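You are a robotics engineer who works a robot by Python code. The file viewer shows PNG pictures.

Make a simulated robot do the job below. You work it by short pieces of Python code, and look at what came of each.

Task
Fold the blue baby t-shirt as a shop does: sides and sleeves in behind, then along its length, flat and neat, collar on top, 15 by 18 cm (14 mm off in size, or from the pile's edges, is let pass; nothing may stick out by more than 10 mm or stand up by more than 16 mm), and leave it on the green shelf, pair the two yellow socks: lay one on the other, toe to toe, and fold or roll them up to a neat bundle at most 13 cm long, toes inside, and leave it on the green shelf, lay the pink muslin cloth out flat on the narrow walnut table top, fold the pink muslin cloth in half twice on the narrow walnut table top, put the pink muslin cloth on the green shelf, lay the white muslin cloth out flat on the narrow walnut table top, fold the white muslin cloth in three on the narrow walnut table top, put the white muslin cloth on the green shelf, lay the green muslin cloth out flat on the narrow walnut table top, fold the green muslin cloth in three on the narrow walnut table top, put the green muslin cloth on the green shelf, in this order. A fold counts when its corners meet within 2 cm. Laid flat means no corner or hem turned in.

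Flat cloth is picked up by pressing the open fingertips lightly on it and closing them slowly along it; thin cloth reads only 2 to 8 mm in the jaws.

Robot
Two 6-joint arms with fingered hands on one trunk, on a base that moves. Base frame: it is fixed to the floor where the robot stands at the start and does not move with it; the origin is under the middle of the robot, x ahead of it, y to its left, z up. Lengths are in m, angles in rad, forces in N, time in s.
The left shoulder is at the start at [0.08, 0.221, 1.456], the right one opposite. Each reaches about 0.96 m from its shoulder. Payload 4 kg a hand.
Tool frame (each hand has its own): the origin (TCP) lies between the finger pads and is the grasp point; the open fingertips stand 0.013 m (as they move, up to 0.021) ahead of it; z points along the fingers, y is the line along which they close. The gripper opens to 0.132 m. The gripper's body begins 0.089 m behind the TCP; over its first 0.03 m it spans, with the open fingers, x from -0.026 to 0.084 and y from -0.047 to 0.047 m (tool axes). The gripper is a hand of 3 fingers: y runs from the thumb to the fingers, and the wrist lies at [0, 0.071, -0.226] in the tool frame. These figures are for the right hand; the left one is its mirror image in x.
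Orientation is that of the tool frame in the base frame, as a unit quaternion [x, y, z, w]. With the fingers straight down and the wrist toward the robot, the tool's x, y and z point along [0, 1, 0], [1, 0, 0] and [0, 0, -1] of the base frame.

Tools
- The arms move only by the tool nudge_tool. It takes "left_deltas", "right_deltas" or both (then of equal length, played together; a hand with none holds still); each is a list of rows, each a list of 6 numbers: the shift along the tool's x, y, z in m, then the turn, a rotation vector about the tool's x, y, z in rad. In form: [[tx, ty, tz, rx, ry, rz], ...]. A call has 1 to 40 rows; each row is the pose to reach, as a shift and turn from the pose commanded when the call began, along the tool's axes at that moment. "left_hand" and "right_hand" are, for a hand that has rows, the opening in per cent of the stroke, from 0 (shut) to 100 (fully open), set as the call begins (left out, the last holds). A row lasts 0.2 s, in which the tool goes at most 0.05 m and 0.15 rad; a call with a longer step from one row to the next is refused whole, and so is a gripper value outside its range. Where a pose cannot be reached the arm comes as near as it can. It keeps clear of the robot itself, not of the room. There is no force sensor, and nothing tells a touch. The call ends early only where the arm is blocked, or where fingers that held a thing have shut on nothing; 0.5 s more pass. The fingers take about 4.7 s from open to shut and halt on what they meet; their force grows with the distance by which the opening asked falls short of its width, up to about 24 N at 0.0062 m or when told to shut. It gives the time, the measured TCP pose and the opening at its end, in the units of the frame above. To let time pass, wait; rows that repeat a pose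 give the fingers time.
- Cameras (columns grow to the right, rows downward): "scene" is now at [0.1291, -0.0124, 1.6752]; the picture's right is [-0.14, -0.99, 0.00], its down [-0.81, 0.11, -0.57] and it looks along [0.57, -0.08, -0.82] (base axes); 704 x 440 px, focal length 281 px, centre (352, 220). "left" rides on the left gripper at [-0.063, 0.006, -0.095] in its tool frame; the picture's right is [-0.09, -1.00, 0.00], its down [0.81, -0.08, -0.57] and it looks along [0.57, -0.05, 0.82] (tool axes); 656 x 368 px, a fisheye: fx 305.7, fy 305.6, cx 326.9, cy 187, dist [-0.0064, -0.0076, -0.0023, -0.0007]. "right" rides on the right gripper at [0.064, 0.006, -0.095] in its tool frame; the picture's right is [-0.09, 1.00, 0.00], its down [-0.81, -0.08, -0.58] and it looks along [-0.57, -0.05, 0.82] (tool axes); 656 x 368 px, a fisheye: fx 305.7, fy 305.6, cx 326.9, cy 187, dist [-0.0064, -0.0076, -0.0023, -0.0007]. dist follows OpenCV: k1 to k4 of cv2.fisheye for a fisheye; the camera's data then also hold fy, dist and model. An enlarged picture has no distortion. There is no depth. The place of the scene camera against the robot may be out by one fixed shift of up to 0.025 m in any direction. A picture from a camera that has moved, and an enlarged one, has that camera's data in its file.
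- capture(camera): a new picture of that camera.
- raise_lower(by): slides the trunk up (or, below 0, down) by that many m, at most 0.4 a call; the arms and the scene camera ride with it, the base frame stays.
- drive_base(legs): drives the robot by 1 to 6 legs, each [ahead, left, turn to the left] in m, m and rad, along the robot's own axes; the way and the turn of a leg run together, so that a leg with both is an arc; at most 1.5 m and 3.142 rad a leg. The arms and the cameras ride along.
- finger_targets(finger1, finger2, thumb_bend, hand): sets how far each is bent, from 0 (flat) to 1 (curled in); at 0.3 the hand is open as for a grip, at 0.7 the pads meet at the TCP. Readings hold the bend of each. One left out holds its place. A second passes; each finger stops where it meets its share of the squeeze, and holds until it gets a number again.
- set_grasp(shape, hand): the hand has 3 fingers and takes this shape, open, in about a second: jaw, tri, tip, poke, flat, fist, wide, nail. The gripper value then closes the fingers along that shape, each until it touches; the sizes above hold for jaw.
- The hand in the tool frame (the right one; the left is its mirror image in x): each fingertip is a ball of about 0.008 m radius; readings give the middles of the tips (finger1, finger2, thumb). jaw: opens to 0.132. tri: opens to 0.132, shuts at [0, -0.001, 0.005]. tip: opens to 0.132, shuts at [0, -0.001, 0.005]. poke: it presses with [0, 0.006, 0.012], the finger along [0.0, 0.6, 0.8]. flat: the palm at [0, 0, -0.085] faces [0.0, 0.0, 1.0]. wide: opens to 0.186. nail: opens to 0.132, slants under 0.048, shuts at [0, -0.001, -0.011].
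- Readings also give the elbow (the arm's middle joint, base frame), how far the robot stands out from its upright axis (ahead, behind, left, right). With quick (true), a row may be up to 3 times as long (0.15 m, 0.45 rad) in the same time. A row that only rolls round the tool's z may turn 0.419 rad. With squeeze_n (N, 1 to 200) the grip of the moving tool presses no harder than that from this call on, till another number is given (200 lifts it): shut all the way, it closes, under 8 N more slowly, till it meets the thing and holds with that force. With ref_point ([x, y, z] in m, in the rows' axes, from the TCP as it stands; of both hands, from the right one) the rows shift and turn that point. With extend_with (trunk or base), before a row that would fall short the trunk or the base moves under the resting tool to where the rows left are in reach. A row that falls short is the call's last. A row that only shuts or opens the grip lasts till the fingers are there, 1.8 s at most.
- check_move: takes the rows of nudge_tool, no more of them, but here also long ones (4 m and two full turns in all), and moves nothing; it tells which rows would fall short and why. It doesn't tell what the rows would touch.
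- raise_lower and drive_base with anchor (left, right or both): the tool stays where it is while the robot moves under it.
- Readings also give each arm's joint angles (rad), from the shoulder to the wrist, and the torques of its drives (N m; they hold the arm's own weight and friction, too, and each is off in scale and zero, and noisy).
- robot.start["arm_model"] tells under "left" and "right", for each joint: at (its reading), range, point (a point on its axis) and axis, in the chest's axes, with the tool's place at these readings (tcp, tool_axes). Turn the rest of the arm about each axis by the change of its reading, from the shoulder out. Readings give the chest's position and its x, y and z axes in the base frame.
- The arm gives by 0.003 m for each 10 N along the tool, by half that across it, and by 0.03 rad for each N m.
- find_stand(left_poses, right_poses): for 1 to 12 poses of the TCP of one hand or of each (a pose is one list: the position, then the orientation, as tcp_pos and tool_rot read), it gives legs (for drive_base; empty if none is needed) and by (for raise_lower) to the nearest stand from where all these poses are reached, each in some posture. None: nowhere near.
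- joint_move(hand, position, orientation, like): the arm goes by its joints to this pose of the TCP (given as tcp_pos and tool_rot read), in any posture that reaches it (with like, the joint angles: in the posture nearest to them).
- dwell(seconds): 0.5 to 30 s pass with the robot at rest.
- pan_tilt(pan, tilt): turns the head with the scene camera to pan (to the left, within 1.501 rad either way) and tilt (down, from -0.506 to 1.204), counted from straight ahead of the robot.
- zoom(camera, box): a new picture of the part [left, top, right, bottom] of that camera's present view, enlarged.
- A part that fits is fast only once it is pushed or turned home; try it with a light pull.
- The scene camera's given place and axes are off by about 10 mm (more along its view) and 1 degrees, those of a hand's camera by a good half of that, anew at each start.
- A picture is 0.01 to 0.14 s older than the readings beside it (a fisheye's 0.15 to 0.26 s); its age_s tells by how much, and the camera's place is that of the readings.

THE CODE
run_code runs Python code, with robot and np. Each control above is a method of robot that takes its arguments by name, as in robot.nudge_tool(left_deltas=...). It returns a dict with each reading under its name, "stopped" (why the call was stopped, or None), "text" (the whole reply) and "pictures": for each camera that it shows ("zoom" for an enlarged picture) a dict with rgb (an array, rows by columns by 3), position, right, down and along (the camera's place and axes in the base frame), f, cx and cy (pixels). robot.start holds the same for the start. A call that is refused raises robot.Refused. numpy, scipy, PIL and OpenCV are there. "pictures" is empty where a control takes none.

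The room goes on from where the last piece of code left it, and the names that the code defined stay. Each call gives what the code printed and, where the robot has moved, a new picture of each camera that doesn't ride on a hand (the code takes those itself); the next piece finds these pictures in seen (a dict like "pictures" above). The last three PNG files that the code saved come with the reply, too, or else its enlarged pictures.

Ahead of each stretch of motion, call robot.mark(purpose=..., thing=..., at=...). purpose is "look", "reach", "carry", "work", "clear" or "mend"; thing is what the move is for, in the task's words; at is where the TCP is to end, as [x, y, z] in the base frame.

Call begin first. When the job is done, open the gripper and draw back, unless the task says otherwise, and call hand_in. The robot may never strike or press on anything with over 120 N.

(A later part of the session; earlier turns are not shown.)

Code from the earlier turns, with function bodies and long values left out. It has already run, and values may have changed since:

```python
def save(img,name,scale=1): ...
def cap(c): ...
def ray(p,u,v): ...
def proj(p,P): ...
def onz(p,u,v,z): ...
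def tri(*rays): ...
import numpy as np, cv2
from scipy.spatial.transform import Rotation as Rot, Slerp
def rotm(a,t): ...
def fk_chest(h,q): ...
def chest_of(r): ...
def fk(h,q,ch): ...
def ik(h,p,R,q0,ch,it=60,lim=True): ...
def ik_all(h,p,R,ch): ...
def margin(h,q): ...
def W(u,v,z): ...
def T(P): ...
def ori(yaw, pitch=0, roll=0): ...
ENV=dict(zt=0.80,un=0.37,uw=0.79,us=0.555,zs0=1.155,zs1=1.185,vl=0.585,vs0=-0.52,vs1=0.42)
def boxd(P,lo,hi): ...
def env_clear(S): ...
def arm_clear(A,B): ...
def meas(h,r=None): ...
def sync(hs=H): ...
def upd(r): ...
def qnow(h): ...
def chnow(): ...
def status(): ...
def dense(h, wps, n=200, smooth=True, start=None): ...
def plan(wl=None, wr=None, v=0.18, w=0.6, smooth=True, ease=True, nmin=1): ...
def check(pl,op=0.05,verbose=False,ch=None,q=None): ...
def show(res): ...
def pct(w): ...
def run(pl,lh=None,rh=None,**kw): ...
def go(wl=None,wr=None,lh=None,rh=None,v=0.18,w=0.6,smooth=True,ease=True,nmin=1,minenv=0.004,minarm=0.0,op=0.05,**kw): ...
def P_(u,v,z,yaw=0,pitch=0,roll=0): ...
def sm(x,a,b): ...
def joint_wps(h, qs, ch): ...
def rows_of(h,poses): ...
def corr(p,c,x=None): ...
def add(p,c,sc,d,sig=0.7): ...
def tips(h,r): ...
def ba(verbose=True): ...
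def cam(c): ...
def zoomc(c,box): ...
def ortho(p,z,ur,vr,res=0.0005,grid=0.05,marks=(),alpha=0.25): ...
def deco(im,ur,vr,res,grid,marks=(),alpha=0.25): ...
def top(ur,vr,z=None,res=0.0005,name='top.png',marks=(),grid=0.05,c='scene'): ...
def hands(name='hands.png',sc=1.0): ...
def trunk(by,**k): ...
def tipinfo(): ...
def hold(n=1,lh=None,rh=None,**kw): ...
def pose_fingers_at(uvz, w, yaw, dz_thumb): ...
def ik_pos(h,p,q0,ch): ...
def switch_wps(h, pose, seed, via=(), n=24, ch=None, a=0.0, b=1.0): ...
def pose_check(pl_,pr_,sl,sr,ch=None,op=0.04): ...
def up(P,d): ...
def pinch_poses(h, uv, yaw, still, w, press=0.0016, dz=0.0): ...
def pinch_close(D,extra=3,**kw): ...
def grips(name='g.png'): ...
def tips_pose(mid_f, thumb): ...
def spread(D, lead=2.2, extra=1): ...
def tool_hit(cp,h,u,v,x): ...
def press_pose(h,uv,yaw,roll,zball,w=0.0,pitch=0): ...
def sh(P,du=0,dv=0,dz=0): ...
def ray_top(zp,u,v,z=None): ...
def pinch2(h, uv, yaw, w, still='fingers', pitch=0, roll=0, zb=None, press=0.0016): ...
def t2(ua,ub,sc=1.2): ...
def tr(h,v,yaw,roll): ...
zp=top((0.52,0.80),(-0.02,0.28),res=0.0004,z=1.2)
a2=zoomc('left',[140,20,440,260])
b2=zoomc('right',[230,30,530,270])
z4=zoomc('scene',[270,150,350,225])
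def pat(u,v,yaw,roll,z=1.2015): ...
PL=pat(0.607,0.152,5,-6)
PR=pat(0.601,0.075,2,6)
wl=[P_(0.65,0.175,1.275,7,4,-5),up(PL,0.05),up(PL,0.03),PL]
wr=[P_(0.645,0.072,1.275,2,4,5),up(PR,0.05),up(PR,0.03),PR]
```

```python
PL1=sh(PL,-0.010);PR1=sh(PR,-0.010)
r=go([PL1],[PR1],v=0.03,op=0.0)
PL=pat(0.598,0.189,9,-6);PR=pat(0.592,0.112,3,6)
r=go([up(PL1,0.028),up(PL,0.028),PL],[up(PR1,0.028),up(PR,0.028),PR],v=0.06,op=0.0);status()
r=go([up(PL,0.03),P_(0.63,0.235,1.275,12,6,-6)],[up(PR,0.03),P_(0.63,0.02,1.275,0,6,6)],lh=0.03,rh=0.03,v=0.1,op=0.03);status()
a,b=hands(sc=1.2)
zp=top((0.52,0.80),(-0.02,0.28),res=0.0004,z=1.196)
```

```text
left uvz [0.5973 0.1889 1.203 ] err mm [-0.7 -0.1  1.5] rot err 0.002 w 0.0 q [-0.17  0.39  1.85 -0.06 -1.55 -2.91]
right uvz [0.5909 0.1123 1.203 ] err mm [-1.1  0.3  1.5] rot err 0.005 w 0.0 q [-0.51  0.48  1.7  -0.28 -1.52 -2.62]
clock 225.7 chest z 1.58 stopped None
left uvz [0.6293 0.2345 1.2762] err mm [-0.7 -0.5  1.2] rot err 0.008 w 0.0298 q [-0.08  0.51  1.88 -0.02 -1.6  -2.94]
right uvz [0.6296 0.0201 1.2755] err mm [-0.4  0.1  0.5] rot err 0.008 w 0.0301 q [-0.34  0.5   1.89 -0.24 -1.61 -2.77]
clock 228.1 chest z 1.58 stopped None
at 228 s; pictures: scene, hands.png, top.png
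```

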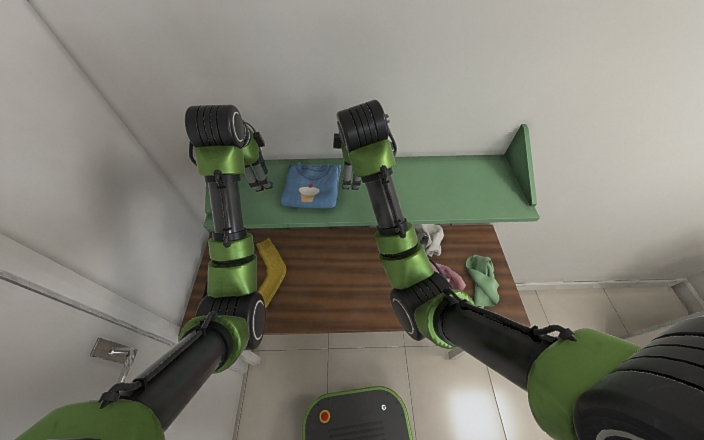

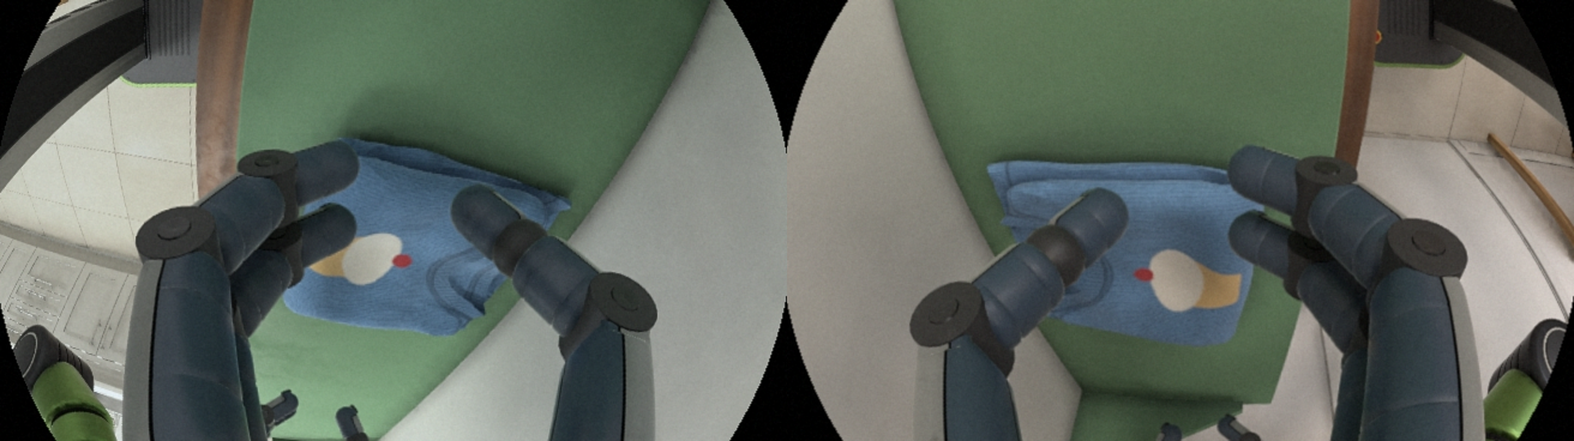

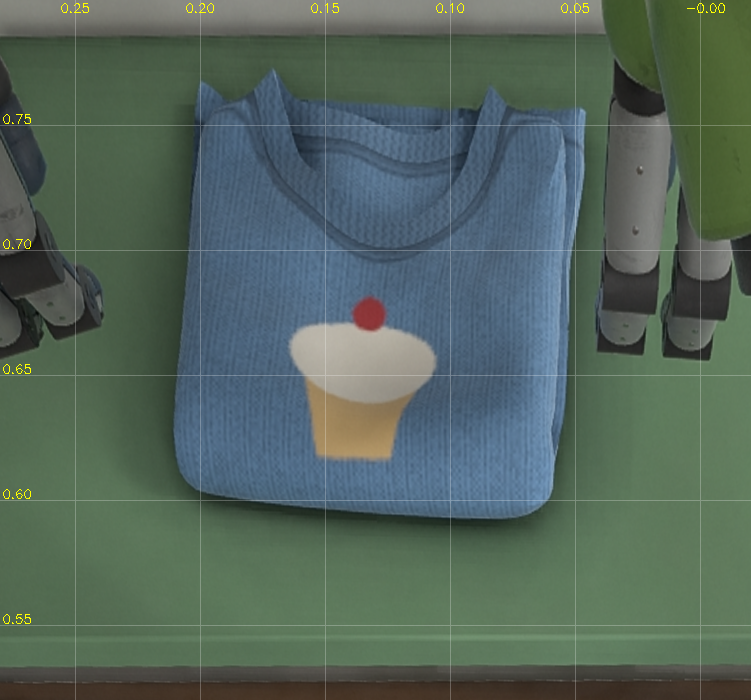

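```python
robot.mark(purpose='mend',thing='blue baby t-shirt (slide it forward, to lengthen the fold)',at=W(0.62,0.187,1.202).tolist())
PL=P_(0.655,0.186,1.2025,8,0,-2);PR=P_(0.651,0.078,1.2030,1,0,2)
r=go([up(PL,0.045),PL],[up(PR,0.045),PR],v=0.07,op=0.03);status();tipinfo()
QL=sh(PL,-0.036,0);QR=sh(PR,-0.031,0)
r=go([QL],[QR],v=0.04,op=0.03)
r=go([up(QL,0.035),P_(0.69,0.188,1.258,8,-5,-2)],[up(QR,0.035),P_(0.688,0.070,1.258,1,-5,2)],v=0.08,op=0.03);status()
a,b=hands(sc=1.2)
save(np.hstack([ortho(a,1.2,(0.54,0.78),(0.01,0.25),0.0004),ortho(b,1.2,(0.54,0.78),(0.01,0.25),0.0004)]),'g2.png')
zp=top((0.52,0.80),(-0.02,0.28),res=0.0004,z=1.196)
```

```text
left uvz [0.6541 0.1851 1.2049] err mm [-0.9 -0.9  2.4] rot err 0.003 w 0.0301 q [-0.2   0.53  1.63 -0.12 -1.47 -2.93]
right uvz [0.6496 0.0776 1.2049] err mm [-1.4 -0.4  1.9] rot err 0.008 w 0.0294 q [-0.42  0.58  1.54 -0.3  -1.48 -2.68]
clock 230.9 chest z 1.5801 stopped None
left tips uvz [[0.6306, 0.1932, 1.1993], [0.6349, 0.1706, 1.2012], [0.6785, 0.1879, 1.2]] bend [0.61, 0.61, 0.61] tq [1.39, 16.6, -0.21, 6.86, -0.07, 0.42, -0.15]
right tips uvz [[0.6274, 0.065, 1.1998], [0.6259, 0.0891, 1.2], [0.6735, 0.0776, 1.2006]] bend [0.61, 0.61, 0.61] tq [-0.74, 19.57, -0.22, 6.48, -0.2, 0.33, -0.15]
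STOPPED stopped in row 5 (right hand): the held thing left the tool; the commanded pose is now the measured one
left uvz [0.6266 0.186  1.247 ] err mm [0. 0. 0.] rot err 0.0 w 0.0301 q [-0.2   0.54  1.77 -0.12 -1.64 -2.95]
right uvz [0.6272 0.0772 1.2467] err mm [0. 0. 0.] rot err 0.0 w 0.0301 q [-0.44  0.59  1.66 -0.3  -1.63 -2.71]
clock 234.4 chest z 1.5799 stopped stopped in row 5 (right hand): the held thing left the tool; the commanded pose is now the measured one
at 234 s; pictures: scene, hands.png, g2.png, top.png
```

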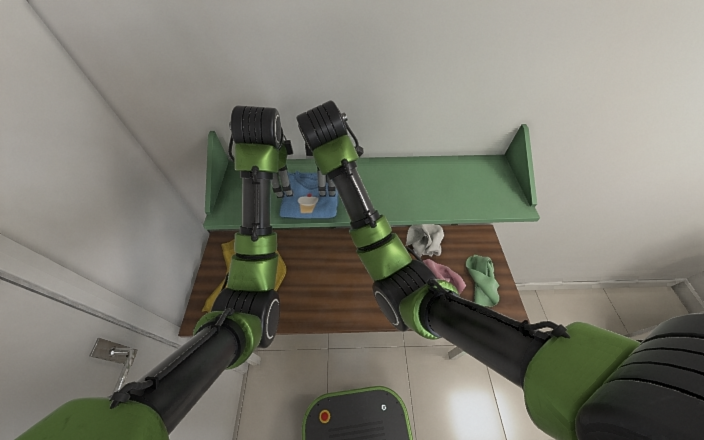

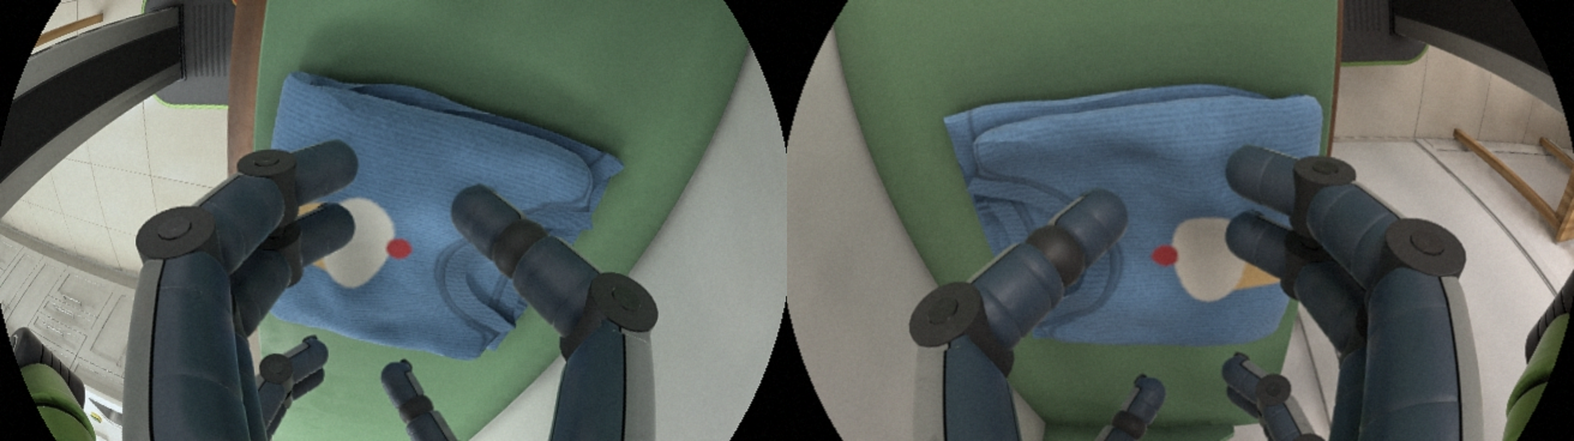

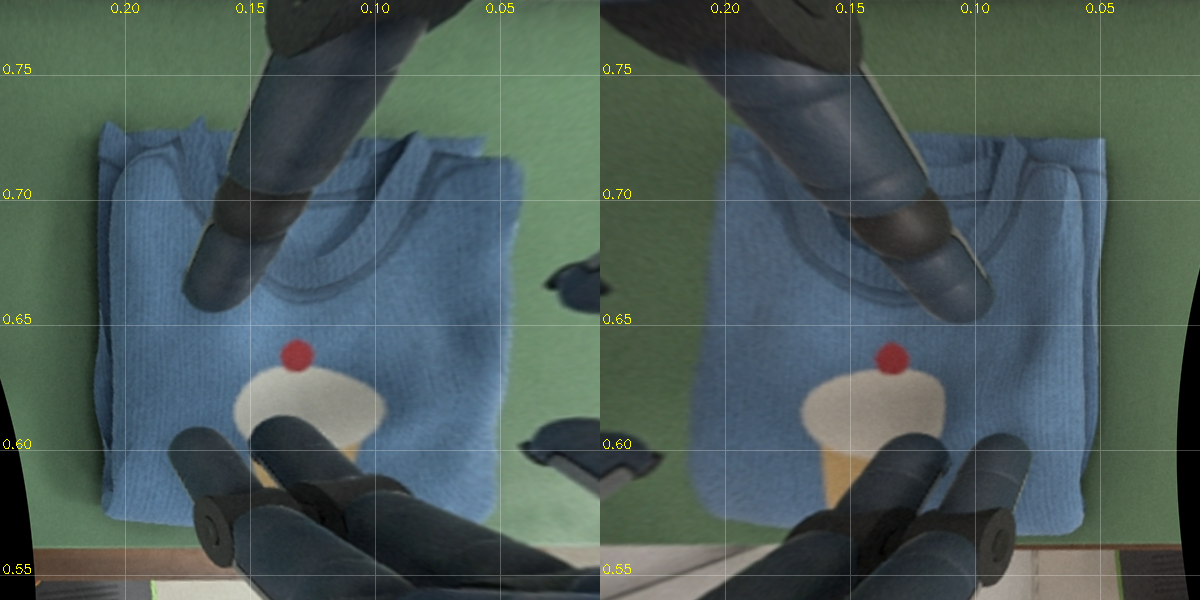

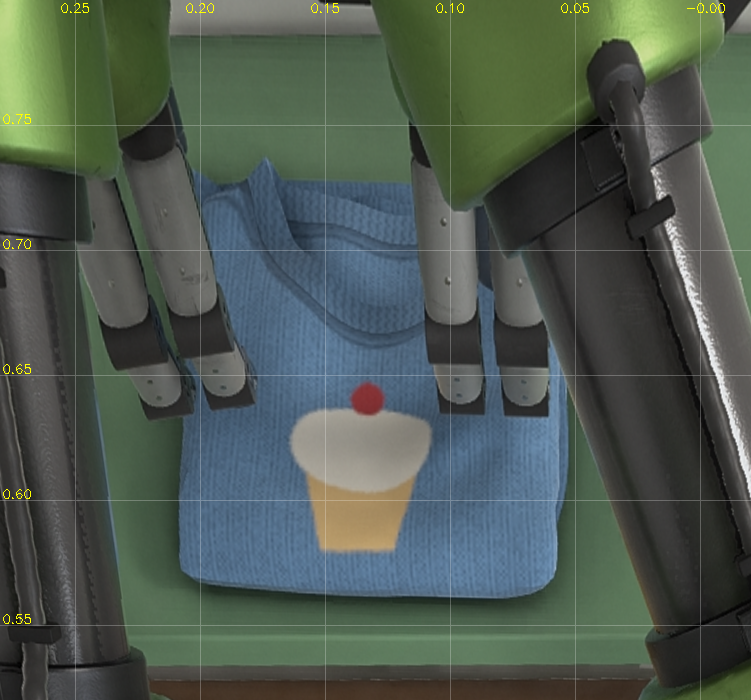

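```python
ENV['uw']=0.795
AL,BL=pinch2('left',(0.729,0.189),8,0.024,still='thumb',pitch=-12,roll=-1,zb=1.1955)
AR,BR=pinch2('right',(0.725,0.072),1,0.024,still='thumb',pitch=-12,roll=1,zb=1.1955)
pose_check(BL,BR,qnow('left'),qnow('right'),op=0.0)
robot.mark(purpose='mend',thing='blue baby t-shirt (draw the collar half out)',at=BL[0].tolist())
r=go([up(AL,0.04),AL],[up(AR,0.04),AR],lh=0.024,rh=0.024,v=0.07,op=0.024);status();tipinfo()
grips()
```

```text
[-0.18  0.87  1.02 -0.11 -1.41 -2.94] 0.0 [-0.33  0.89  0.98 -0.18 -1.41 -2.72] 0.0 (0.0, 'palm', 'wall') (0.004, 'palm', 'wall') (0.008, 'wrist', 'wrist')
left uvz [0.7088 0.1858 1.204 ] err mm [-0.7 -0.4  0.2] rot err 0.0 w 0.0237 q [-0.19  0.81  1.15 -0.12 -1.48 -2.94]
right uvz [0.7048 0.0715 1.2043] err mm [-0.5 -0.   0.5] rot err 0.004 w 0.025 q [-0.34  0.83  1.1  -0.18 -1.48 -2.72]
clock 237.0 chest z 1.58 stopped None
left tips uvz [[0.6864, 0.1946, 1.2033], [0.691, 0.1708, 1.202], [0.728, 0.1884, 1.1961]] bend [0.63, 0.63, 0.63] tq [0.46, 22.3, -0.26, 8.75, -0.17, 0.43, -0.06]
right tips uvz [[0.6842, 0.059, 1.2036], [0.685, 0.0832, 1.2035], [0.725, 0.0712, 1.1956]] bend [0.63, 0.63, 0.62] tq [-0.65, 25.07, -0.11, 8.95, -0.2, 0.35, -0.13]
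at 237 s; pictures: scene, g.png
```

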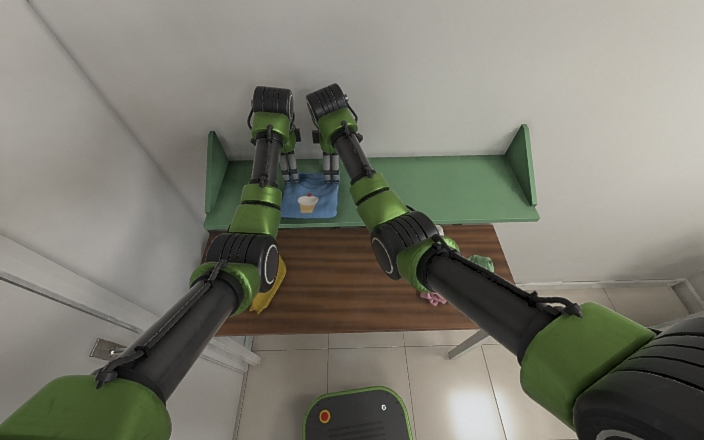

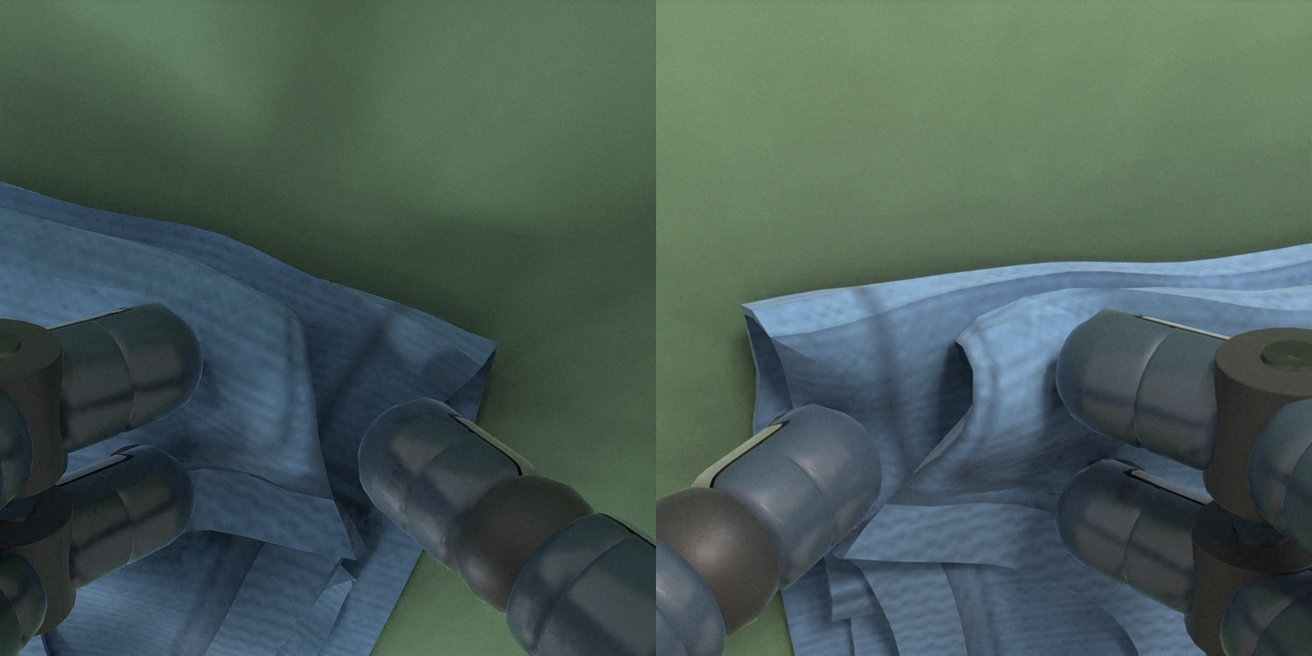

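```python
status()
print(AL, AR, BL, BR)
import inspect
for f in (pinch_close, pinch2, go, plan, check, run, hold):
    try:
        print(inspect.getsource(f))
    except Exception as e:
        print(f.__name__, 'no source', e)
a,b=hands()
```

```text
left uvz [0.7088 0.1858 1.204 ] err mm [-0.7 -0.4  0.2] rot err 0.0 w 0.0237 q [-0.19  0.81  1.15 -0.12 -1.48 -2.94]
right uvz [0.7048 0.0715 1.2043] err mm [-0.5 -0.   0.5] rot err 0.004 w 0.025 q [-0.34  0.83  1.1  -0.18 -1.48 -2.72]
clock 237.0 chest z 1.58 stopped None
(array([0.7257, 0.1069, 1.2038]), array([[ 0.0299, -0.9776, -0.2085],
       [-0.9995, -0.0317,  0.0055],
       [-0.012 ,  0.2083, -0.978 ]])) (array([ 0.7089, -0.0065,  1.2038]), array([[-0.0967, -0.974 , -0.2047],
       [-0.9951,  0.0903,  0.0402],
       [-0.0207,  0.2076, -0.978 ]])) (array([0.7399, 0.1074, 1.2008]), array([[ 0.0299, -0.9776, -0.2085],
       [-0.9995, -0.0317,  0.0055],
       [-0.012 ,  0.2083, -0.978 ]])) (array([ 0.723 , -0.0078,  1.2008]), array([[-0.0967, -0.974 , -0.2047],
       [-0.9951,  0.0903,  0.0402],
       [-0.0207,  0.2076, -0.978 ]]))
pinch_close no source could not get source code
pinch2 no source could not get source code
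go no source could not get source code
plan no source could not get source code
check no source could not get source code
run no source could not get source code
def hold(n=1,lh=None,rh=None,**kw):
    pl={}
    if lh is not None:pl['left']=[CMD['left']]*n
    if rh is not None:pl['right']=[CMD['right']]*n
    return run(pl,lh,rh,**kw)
at 237 s; pictures: hands.png
```

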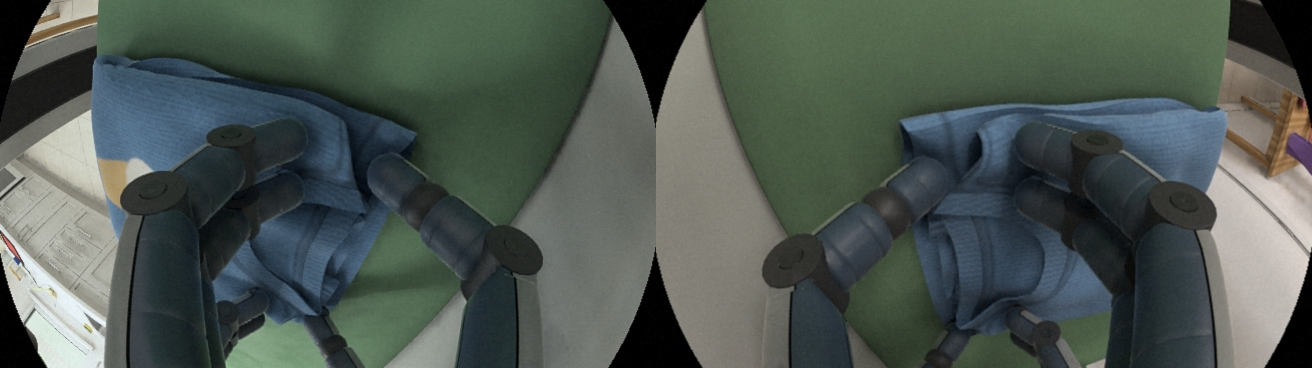

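```python
import glob,os
os.chdir('/workdir/runs/start0') if os.path.exists('/workdir/runs/start0') else None
print(os.getcwd())
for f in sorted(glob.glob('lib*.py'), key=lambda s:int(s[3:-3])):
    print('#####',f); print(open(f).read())
```

```text
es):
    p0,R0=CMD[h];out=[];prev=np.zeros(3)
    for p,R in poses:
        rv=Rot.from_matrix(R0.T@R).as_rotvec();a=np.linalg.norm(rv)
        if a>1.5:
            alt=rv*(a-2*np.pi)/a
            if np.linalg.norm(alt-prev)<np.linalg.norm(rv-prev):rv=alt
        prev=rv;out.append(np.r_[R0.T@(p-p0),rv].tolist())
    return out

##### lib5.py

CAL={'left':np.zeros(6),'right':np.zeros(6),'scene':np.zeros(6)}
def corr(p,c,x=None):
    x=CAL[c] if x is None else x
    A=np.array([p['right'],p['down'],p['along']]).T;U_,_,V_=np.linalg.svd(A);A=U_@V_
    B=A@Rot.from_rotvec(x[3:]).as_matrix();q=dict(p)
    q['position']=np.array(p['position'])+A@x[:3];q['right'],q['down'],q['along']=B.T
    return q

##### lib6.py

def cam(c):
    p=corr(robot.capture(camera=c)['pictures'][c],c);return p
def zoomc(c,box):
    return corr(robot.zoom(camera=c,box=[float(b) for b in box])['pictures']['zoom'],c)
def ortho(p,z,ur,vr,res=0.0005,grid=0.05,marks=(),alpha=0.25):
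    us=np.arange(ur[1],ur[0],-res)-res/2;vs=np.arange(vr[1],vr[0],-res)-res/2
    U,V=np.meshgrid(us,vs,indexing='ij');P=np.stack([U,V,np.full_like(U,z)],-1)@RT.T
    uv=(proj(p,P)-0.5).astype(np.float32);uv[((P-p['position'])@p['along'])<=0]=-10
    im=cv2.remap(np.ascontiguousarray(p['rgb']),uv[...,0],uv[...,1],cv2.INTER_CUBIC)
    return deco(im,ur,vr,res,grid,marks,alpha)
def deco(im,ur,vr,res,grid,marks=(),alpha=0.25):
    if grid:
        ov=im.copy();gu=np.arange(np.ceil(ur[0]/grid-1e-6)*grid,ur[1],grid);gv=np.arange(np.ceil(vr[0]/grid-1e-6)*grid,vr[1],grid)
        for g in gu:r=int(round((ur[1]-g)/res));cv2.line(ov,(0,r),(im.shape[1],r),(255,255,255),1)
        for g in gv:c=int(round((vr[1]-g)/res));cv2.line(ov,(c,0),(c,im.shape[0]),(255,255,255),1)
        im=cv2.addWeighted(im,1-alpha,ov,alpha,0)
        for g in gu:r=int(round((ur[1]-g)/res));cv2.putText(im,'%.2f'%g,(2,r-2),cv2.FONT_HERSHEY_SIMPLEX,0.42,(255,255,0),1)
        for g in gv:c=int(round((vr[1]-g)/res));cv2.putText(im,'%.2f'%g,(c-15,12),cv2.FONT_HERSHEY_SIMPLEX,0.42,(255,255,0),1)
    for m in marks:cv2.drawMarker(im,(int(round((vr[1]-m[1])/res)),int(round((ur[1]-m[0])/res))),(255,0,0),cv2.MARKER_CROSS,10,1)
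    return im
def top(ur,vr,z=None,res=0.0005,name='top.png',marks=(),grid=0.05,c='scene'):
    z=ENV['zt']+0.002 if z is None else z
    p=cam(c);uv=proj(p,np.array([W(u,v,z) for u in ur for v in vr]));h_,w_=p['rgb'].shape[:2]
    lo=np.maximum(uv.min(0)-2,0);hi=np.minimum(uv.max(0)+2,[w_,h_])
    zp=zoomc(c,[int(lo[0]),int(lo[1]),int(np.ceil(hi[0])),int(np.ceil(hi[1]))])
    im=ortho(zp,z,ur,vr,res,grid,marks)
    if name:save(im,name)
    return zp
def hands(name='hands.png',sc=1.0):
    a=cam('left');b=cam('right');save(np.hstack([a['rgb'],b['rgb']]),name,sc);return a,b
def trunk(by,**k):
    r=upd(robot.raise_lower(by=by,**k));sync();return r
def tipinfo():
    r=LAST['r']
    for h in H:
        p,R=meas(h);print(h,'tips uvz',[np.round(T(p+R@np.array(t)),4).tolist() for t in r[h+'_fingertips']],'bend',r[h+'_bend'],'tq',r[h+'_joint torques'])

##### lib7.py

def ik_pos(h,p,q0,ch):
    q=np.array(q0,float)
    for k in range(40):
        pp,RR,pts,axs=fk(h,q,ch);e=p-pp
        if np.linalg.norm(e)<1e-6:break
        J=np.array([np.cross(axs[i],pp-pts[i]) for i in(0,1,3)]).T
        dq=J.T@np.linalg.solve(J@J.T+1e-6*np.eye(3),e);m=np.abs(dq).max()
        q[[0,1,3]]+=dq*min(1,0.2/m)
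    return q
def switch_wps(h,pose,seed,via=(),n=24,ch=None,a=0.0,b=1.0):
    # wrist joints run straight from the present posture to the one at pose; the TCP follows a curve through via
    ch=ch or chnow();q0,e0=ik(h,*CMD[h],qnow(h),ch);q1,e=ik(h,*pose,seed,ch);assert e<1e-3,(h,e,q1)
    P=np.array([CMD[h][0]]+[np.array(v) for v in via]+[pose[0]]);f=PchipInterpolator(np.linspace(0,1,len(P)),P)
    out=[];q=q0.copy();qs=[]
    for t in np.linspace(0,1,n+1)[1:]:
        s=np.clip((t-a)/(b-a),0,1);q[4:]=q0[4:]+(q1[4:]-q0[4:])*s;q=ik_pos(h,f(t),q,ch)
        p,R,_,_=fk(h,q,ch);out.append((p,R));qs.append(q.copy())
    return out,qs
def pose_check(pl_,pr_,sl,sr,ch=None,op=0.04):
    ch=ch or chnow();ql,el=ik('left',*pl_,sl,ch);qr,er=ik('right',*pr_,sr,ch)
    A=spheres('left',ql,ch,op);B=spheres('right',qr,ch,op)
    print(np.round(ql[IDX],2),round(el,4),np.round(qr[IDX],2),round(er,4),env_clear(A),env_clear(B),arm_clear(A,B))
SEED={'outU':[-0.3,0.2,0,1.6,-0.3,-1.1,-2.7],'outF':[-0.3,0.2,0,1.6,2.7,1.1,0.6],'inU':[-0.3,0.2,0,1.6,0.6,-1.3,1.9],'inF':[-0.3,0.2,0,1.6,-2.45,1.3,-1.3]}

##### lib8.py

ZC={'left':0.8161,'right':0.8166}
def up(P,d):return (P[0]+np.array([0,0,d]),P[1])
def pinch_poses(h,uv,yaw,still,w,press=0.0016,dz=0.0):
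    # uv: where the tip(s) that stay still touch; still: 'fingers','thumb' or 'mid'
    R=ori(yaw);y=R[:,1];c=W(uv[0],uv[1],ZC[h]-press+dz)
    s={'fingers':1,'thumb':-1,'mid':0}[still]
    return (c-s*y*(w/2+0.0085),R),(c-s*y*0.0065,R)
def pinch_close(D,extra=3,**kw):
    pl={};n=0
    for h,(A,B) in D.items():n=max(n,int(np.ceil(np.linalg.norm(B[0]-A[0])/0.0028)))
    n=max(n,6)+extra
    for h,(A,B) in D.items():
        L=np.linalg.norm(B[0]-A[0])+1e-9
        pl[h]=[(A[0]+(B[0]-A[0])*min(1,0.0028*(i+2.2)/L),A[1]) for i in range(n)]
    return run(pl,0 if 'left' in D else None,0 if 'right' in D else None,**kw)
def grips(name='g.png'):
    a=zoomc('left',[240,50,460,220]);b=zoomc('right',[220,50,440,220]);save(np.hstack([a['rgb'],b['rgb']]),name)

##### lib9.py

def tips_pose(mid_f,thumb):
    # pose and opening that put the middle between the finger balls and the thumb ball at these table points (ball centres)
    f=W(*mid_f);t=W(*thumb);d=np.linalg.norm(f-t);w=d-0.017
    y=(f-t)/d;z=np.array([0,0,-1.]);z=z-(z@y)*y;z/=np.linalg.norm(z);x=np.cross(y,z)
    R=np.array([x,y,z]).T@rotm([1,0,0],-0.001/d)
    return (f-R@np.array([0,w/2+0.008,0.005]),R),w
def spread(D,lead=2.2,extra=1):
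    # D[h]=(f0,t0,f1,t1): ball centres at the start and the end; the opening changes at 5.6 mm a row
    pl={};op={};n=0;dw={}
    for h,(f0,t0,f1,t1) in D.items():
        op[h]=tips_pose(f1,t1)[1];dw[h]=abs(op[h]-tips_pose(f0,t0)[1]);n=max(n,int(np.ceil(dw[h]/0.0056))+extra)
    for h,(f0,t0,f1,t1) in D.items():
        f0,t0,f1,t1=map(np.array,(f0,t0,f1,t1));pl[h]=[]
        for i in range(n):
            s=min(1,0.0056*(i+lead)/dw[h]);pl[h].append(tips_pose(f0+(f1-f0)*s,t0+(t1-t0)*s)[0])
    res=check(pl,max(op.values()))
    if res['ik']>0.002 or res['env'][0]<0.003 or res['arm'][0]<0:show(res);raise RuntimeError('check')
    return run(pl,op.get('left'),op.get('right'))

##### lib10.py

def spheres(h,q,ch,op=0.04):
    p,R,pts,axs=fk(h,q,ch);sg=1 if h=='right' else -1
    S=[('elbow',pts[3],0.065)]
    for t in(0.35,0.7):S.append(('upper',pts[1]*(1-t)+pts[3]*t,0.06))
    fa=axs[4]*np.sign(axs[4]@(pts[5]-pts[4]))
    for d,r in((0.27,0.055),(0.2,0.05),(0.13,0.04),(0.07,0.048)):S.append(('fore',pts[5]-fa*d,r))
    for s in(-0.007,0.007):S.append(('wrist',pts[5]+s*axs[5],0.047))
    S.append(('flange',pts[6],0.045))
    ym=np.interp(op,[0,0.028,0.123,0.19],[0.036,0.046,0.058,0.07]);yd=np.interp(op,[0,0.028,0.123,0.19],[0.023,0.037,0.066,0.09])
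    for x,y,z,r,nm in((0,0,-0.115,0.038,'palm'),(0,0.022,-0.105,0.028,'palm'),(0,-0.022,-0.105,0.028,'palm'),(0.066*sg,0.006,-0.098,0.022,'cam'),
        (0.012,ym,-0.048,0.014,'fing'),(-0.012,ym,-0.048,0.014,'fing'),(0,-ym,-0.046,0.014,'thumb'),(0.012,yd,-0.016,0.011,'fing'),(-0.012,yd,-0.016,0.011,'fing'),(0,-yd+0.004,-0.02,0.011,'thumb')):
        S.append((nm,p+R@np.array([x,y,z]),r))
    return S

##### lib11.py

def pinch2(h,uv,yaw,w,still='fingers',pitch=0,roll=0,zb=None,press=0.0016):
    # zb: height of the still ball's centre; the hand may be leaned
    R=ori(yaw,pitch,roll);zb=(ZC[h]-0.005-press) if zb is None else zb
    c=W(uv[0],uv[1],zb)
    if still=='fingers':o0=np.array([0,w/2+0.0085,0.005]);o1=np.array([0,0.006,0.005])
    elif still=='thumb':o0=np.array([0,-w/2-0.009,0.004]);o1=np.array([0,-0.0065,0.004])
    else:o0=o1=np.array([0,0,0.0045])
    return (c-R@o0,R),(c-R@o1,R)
at 237 s; pictures: none, as the robot has not moved
```

```python
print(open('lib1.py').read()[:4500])
grips()
for pit in (-12,-9,-7,-5):
    Ls=[]
    for h,A,yaw in (('left',AL,8),('right',AR,1)):
        th=A[0]+A[1]@np.array([0,-0.012-0.009,0.004])
        R=ori(yaw,pit,0) 
        Ls.append((th-R@np.array([0,-0.0065,0.004]),R))
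        print(h,'thumb ball',T(th),'fingers ball',T(A[0]+A[1]@np.array([0,0.012+0.0085,0.005])), 'B',T(Ls[-1][0]))
    pose_check(Ls[0],Ls[1],qnow('left'),qnow('right'),op=0.0)
print(T(BL[0]),T(BR[0]))
print(AL[1]-ori(8,-12,0),AR[1]-ori(1,-12,0))
```

```text
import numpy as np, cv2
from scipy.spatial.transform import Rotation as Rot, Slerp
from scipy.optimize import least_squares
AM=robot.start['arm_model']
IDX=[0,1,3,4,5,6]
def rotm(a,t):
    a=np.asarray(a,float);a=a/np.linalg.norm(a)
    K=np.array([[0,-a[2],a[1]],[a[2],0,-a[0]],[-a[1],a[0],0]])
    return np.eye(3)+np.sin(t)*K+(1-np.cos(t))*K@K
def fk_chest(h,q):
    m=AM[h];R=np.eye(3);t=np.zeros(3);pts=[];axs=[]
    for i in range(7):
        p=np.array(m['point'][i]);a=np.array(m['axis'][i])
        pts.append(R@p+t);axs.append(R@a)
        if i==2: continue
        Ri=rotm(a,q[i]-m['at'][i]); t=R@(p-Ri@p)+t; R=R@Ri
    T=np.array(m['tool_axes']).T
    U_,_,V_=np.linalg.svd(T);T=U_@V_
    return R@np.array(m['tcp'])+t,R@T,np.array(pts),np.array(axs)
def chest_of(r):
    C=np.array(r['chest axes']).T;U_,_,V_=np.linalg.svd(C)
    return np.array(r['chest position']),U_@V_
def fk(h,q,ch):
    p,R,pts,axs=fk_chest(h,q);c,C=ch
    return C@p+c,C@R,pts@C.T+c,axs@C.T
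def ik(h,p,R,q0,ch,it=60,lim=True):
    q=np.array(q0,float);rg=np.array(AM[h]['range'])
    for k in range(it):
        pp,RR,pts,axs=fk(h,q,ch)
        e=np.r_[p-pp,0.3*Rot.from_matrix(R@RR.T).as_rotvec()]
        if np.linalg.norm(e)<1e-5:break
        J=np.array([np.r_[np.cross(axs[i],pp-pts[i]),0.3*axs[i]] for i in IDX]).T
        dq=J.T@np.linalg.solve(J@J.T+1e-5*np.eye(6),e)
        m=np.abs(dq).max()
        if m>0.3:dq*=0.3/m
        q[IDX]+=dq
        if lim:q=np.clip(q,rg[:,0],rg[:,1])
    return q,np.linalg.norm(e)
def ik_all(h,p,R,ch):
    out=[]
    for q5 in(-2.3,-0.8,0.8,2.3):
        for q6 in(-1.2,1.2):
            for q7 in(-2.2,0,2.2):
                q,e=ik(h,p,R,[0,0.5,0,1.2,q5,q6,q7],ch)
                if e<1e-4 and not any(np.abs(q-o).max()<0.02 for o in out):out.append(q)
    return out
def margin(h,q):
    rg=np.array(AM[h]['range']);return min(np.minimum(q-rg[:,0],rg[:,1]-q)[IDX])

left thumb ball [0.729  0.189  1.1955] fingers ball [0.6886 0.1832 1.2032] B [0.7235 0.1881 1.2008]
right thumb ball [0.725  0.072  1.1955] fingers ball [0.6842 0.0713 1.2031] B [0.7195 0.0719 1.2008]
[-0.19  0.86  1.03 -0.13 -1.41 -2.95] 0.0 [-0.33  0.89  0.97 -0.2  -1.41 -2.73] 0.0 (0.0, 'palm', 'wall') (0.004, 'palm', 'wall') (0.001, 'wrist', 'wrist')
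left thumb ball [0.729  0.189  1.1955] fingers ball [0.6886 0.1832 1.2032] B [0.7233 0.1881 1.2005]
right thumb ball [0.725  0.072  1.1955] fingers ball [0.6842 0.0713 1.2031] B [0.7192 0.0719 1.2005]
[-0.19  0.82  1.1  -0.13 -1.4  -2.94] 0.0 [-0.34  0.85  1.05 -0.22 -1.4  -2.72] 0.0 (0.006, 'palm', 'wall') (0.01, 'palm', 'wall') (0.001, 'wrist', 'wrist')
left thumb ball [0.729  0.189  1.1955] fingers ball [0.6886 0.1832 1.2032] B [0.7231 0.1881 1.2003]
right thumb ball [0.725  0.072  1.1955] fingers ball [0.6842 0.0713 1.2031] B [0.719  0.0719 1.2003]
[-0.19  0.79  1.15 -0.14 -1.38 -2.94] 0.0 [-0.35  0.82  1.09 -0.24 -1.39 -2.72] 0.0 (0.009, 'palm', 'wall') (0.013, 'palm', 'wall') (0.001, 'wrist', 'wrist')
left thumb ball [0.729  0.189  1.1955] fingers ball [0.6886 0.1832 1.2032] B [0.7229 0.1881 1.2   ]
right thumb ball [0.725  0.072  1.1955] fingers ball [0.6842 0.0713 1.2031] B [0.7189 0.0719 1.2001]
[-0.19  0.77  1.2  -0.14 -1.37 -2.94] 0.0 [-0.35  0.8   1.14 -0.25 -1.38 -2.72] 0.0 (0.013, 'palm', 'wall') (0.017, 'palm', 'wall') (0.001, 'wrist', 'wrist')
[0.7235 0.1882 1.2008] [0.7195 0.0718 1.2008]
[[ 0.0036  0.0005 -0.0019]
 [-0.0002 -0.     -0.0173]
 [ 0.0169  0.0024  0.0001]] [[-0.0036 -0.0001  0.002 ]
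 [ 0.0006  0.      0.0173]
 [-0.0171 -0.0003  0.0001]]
at 237 s; pictures: g.png
```

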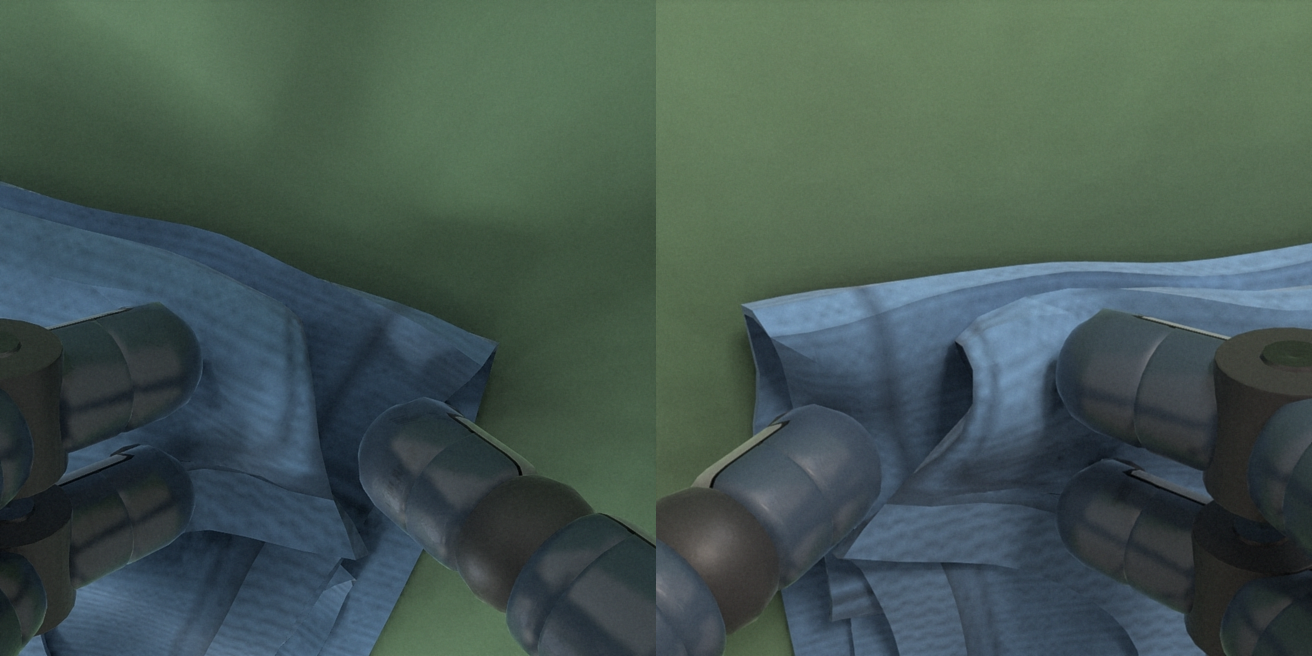

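```python
Bs={}
for h,A,yaw,ro in (('left',AL,8,None),('right',AR,1,None)):
    th=A[0]+A[1]@np.array([0,-0.012-0.009,0.004])
    # keep roll as in A, reduce the lean by 4 degrees
    axis=A[1][:,0]
    cands=[rotm(axis,s*np.radians(4))@A[1] for s in(1,-1)]
    R=min(cands,key=lambda R:R[2,2])
    Bs[h]=(th-R@np.array([0,-0.0065,0.004])+np.array([0,0,0.0005]),R)
    print(h,T(Bs[h][0]),R[:,2])
def pinch_close2(D,extra=3,**kw):
    pl={};n=0
    for h,(A,B) in D.items():n=max(n,int(np.ceil(np.linalg.norm(B[0]-A[0])/0.0028)))
    n=max(n,6)+extra
    for h,(A,B) in D.items():
        L=np.linalg.norm(B[0]-A[0])+1e-9;S=Slerp([0,1],Rot.from_matrix([A[1],B[1]]));pl[h]=[]
        for i in range(n):
            s=min(1,0.0028*(i+2.2)/L);pl[h].append((A[0]+(B[0]-A[0])*s,S(s).as_matrix()))
    return run(pl,0 if 'left' in D else None,0 if 'right' in D else None,**kw)
robot.mark(purpose='mend',thing='blue baby t-shirt',at=Bs['left'][0].tolist())
r=pinch_close2({'left':(AL,Bs['left']),'right':(AR,Bs['right'])})
status();a,b=hands(sc=1.2);grips()
```

```text
left [0.7232 0.1881 1.2009] [-0.1398  0.0077 -0.9901]
right [0.7191 0.0718 1.2009] [-0.1363  0.0338 -0.9901]
left uvz [0.7223 0.1883 1.2017] err mm [-0.9  0.1  0.8] rot err 0.002 w 0.0 q [-0.19  0.8   1.16 -0.13 -1.4  -2.94]
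right uvz [0.7185 0.0723 1.2028] err mm [-0.6  0.5  1.9] rot err 0.001 w 0.0 q [-0.34  0.83  1.1  -0.22 -1.41 -2.72]
clock 239.4 chest z 1.58 stopped None
at 239 s; pictures: scene, hands.png, g.png
```

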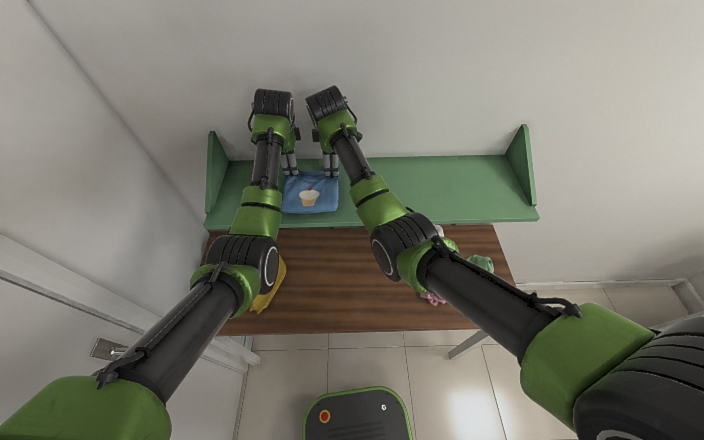

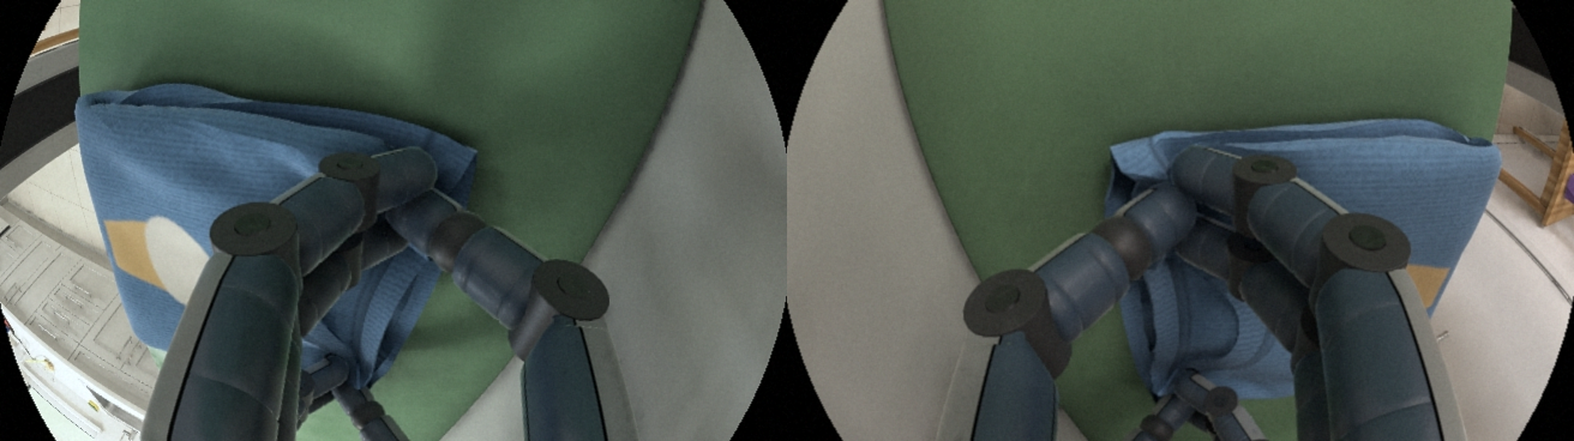

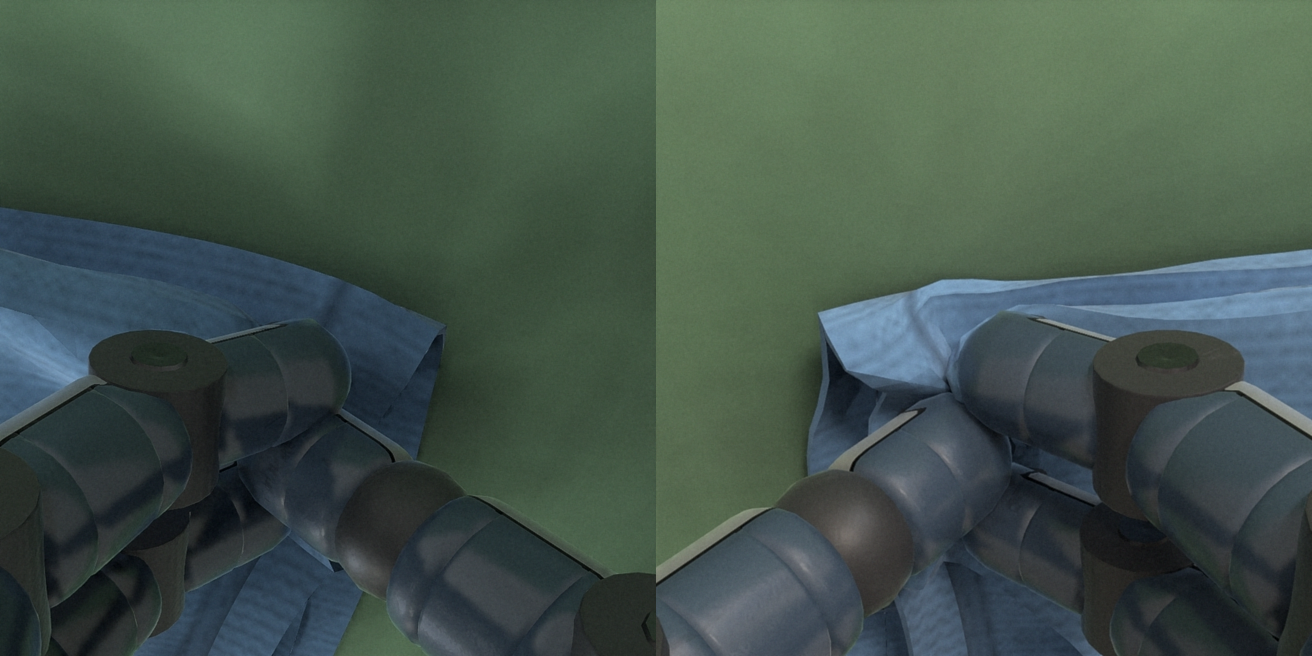

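```python
robot.mark(purpose='mend',thing='blue baby t-shirt',at=W(0.724,0.188,1.217).tolist())
r=go([P_(0.724,0.188,1.217,8,0,1)],[P_(0.720,0.072,1.217,1,0,-1)],v=0.05,w=0.3,op=0.0,minarm=-0.004)
status();a,b=hands(sc=1.2);grips()
zp=top((0.54,0.80),(0.0,0.26),z=1.2,res=0.0004)
```

```text
{'ik': 0, 'mar': (0.06, 'left', 0, [-0.19, 0.8, 1.14, -0.13, -1.39, -2.94]), 'env': (0.009, 'palm', 'wall', 'left', 0), 'arm': (-0.007, 'wrist', 'wrist', 4), 'jump': 0.06, 'N': 5} {'left': [-0.2, 0.72, 1.31, -0.16, -1.35, -2.94], 'right': [-0.37, 0.77, 1.23, -0.31, -1.37, -2.72]}
Traceback (most recent call last):
  File "code97", line 2, in <module>
    r=go([P_(0.724,0.188,1.217,8,0,1)],[P_(0.720,0.072,1.217,1,0,-1)],v=0.05,w=0.3,op=0.0,minarm=-0.004)
RuntimeError: plan check failed
at 239 s; pictures: none, as the robot has not moved
```

```python
r=go([P_(0.724,0.188,1.217,8,0,-2)],[P_(0.720,0.072,1.217,1,0,2)],v=0.05,w=0.3,op=0.0,minarm=-0.001)
status();a,b=hands(sc=1.2);grips()
zp=top((0.54,0.80),(0.0,0.26),z=1.2,res=0.0004)
```

```text
left uvz [0.7234 0.1877 1.2175] err mm [-0.6 -0.3  0.5] rot err 0.002 w 0.0 q [-0.18  0.71  1.34 -0.11 -1.36 -2.93]
right uvz [0.7196 0.0724 1.2172] err mm [-0.4  0.4  0.2] rot err 0.003 w 0.0 q [-0.36  0.74  1.28 -0.26 -1.37 -2.71]
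clock 240.8 chest z 1.58 stopped None
at 241 s; pictures: scene, hands.png, g.png, top.png
```

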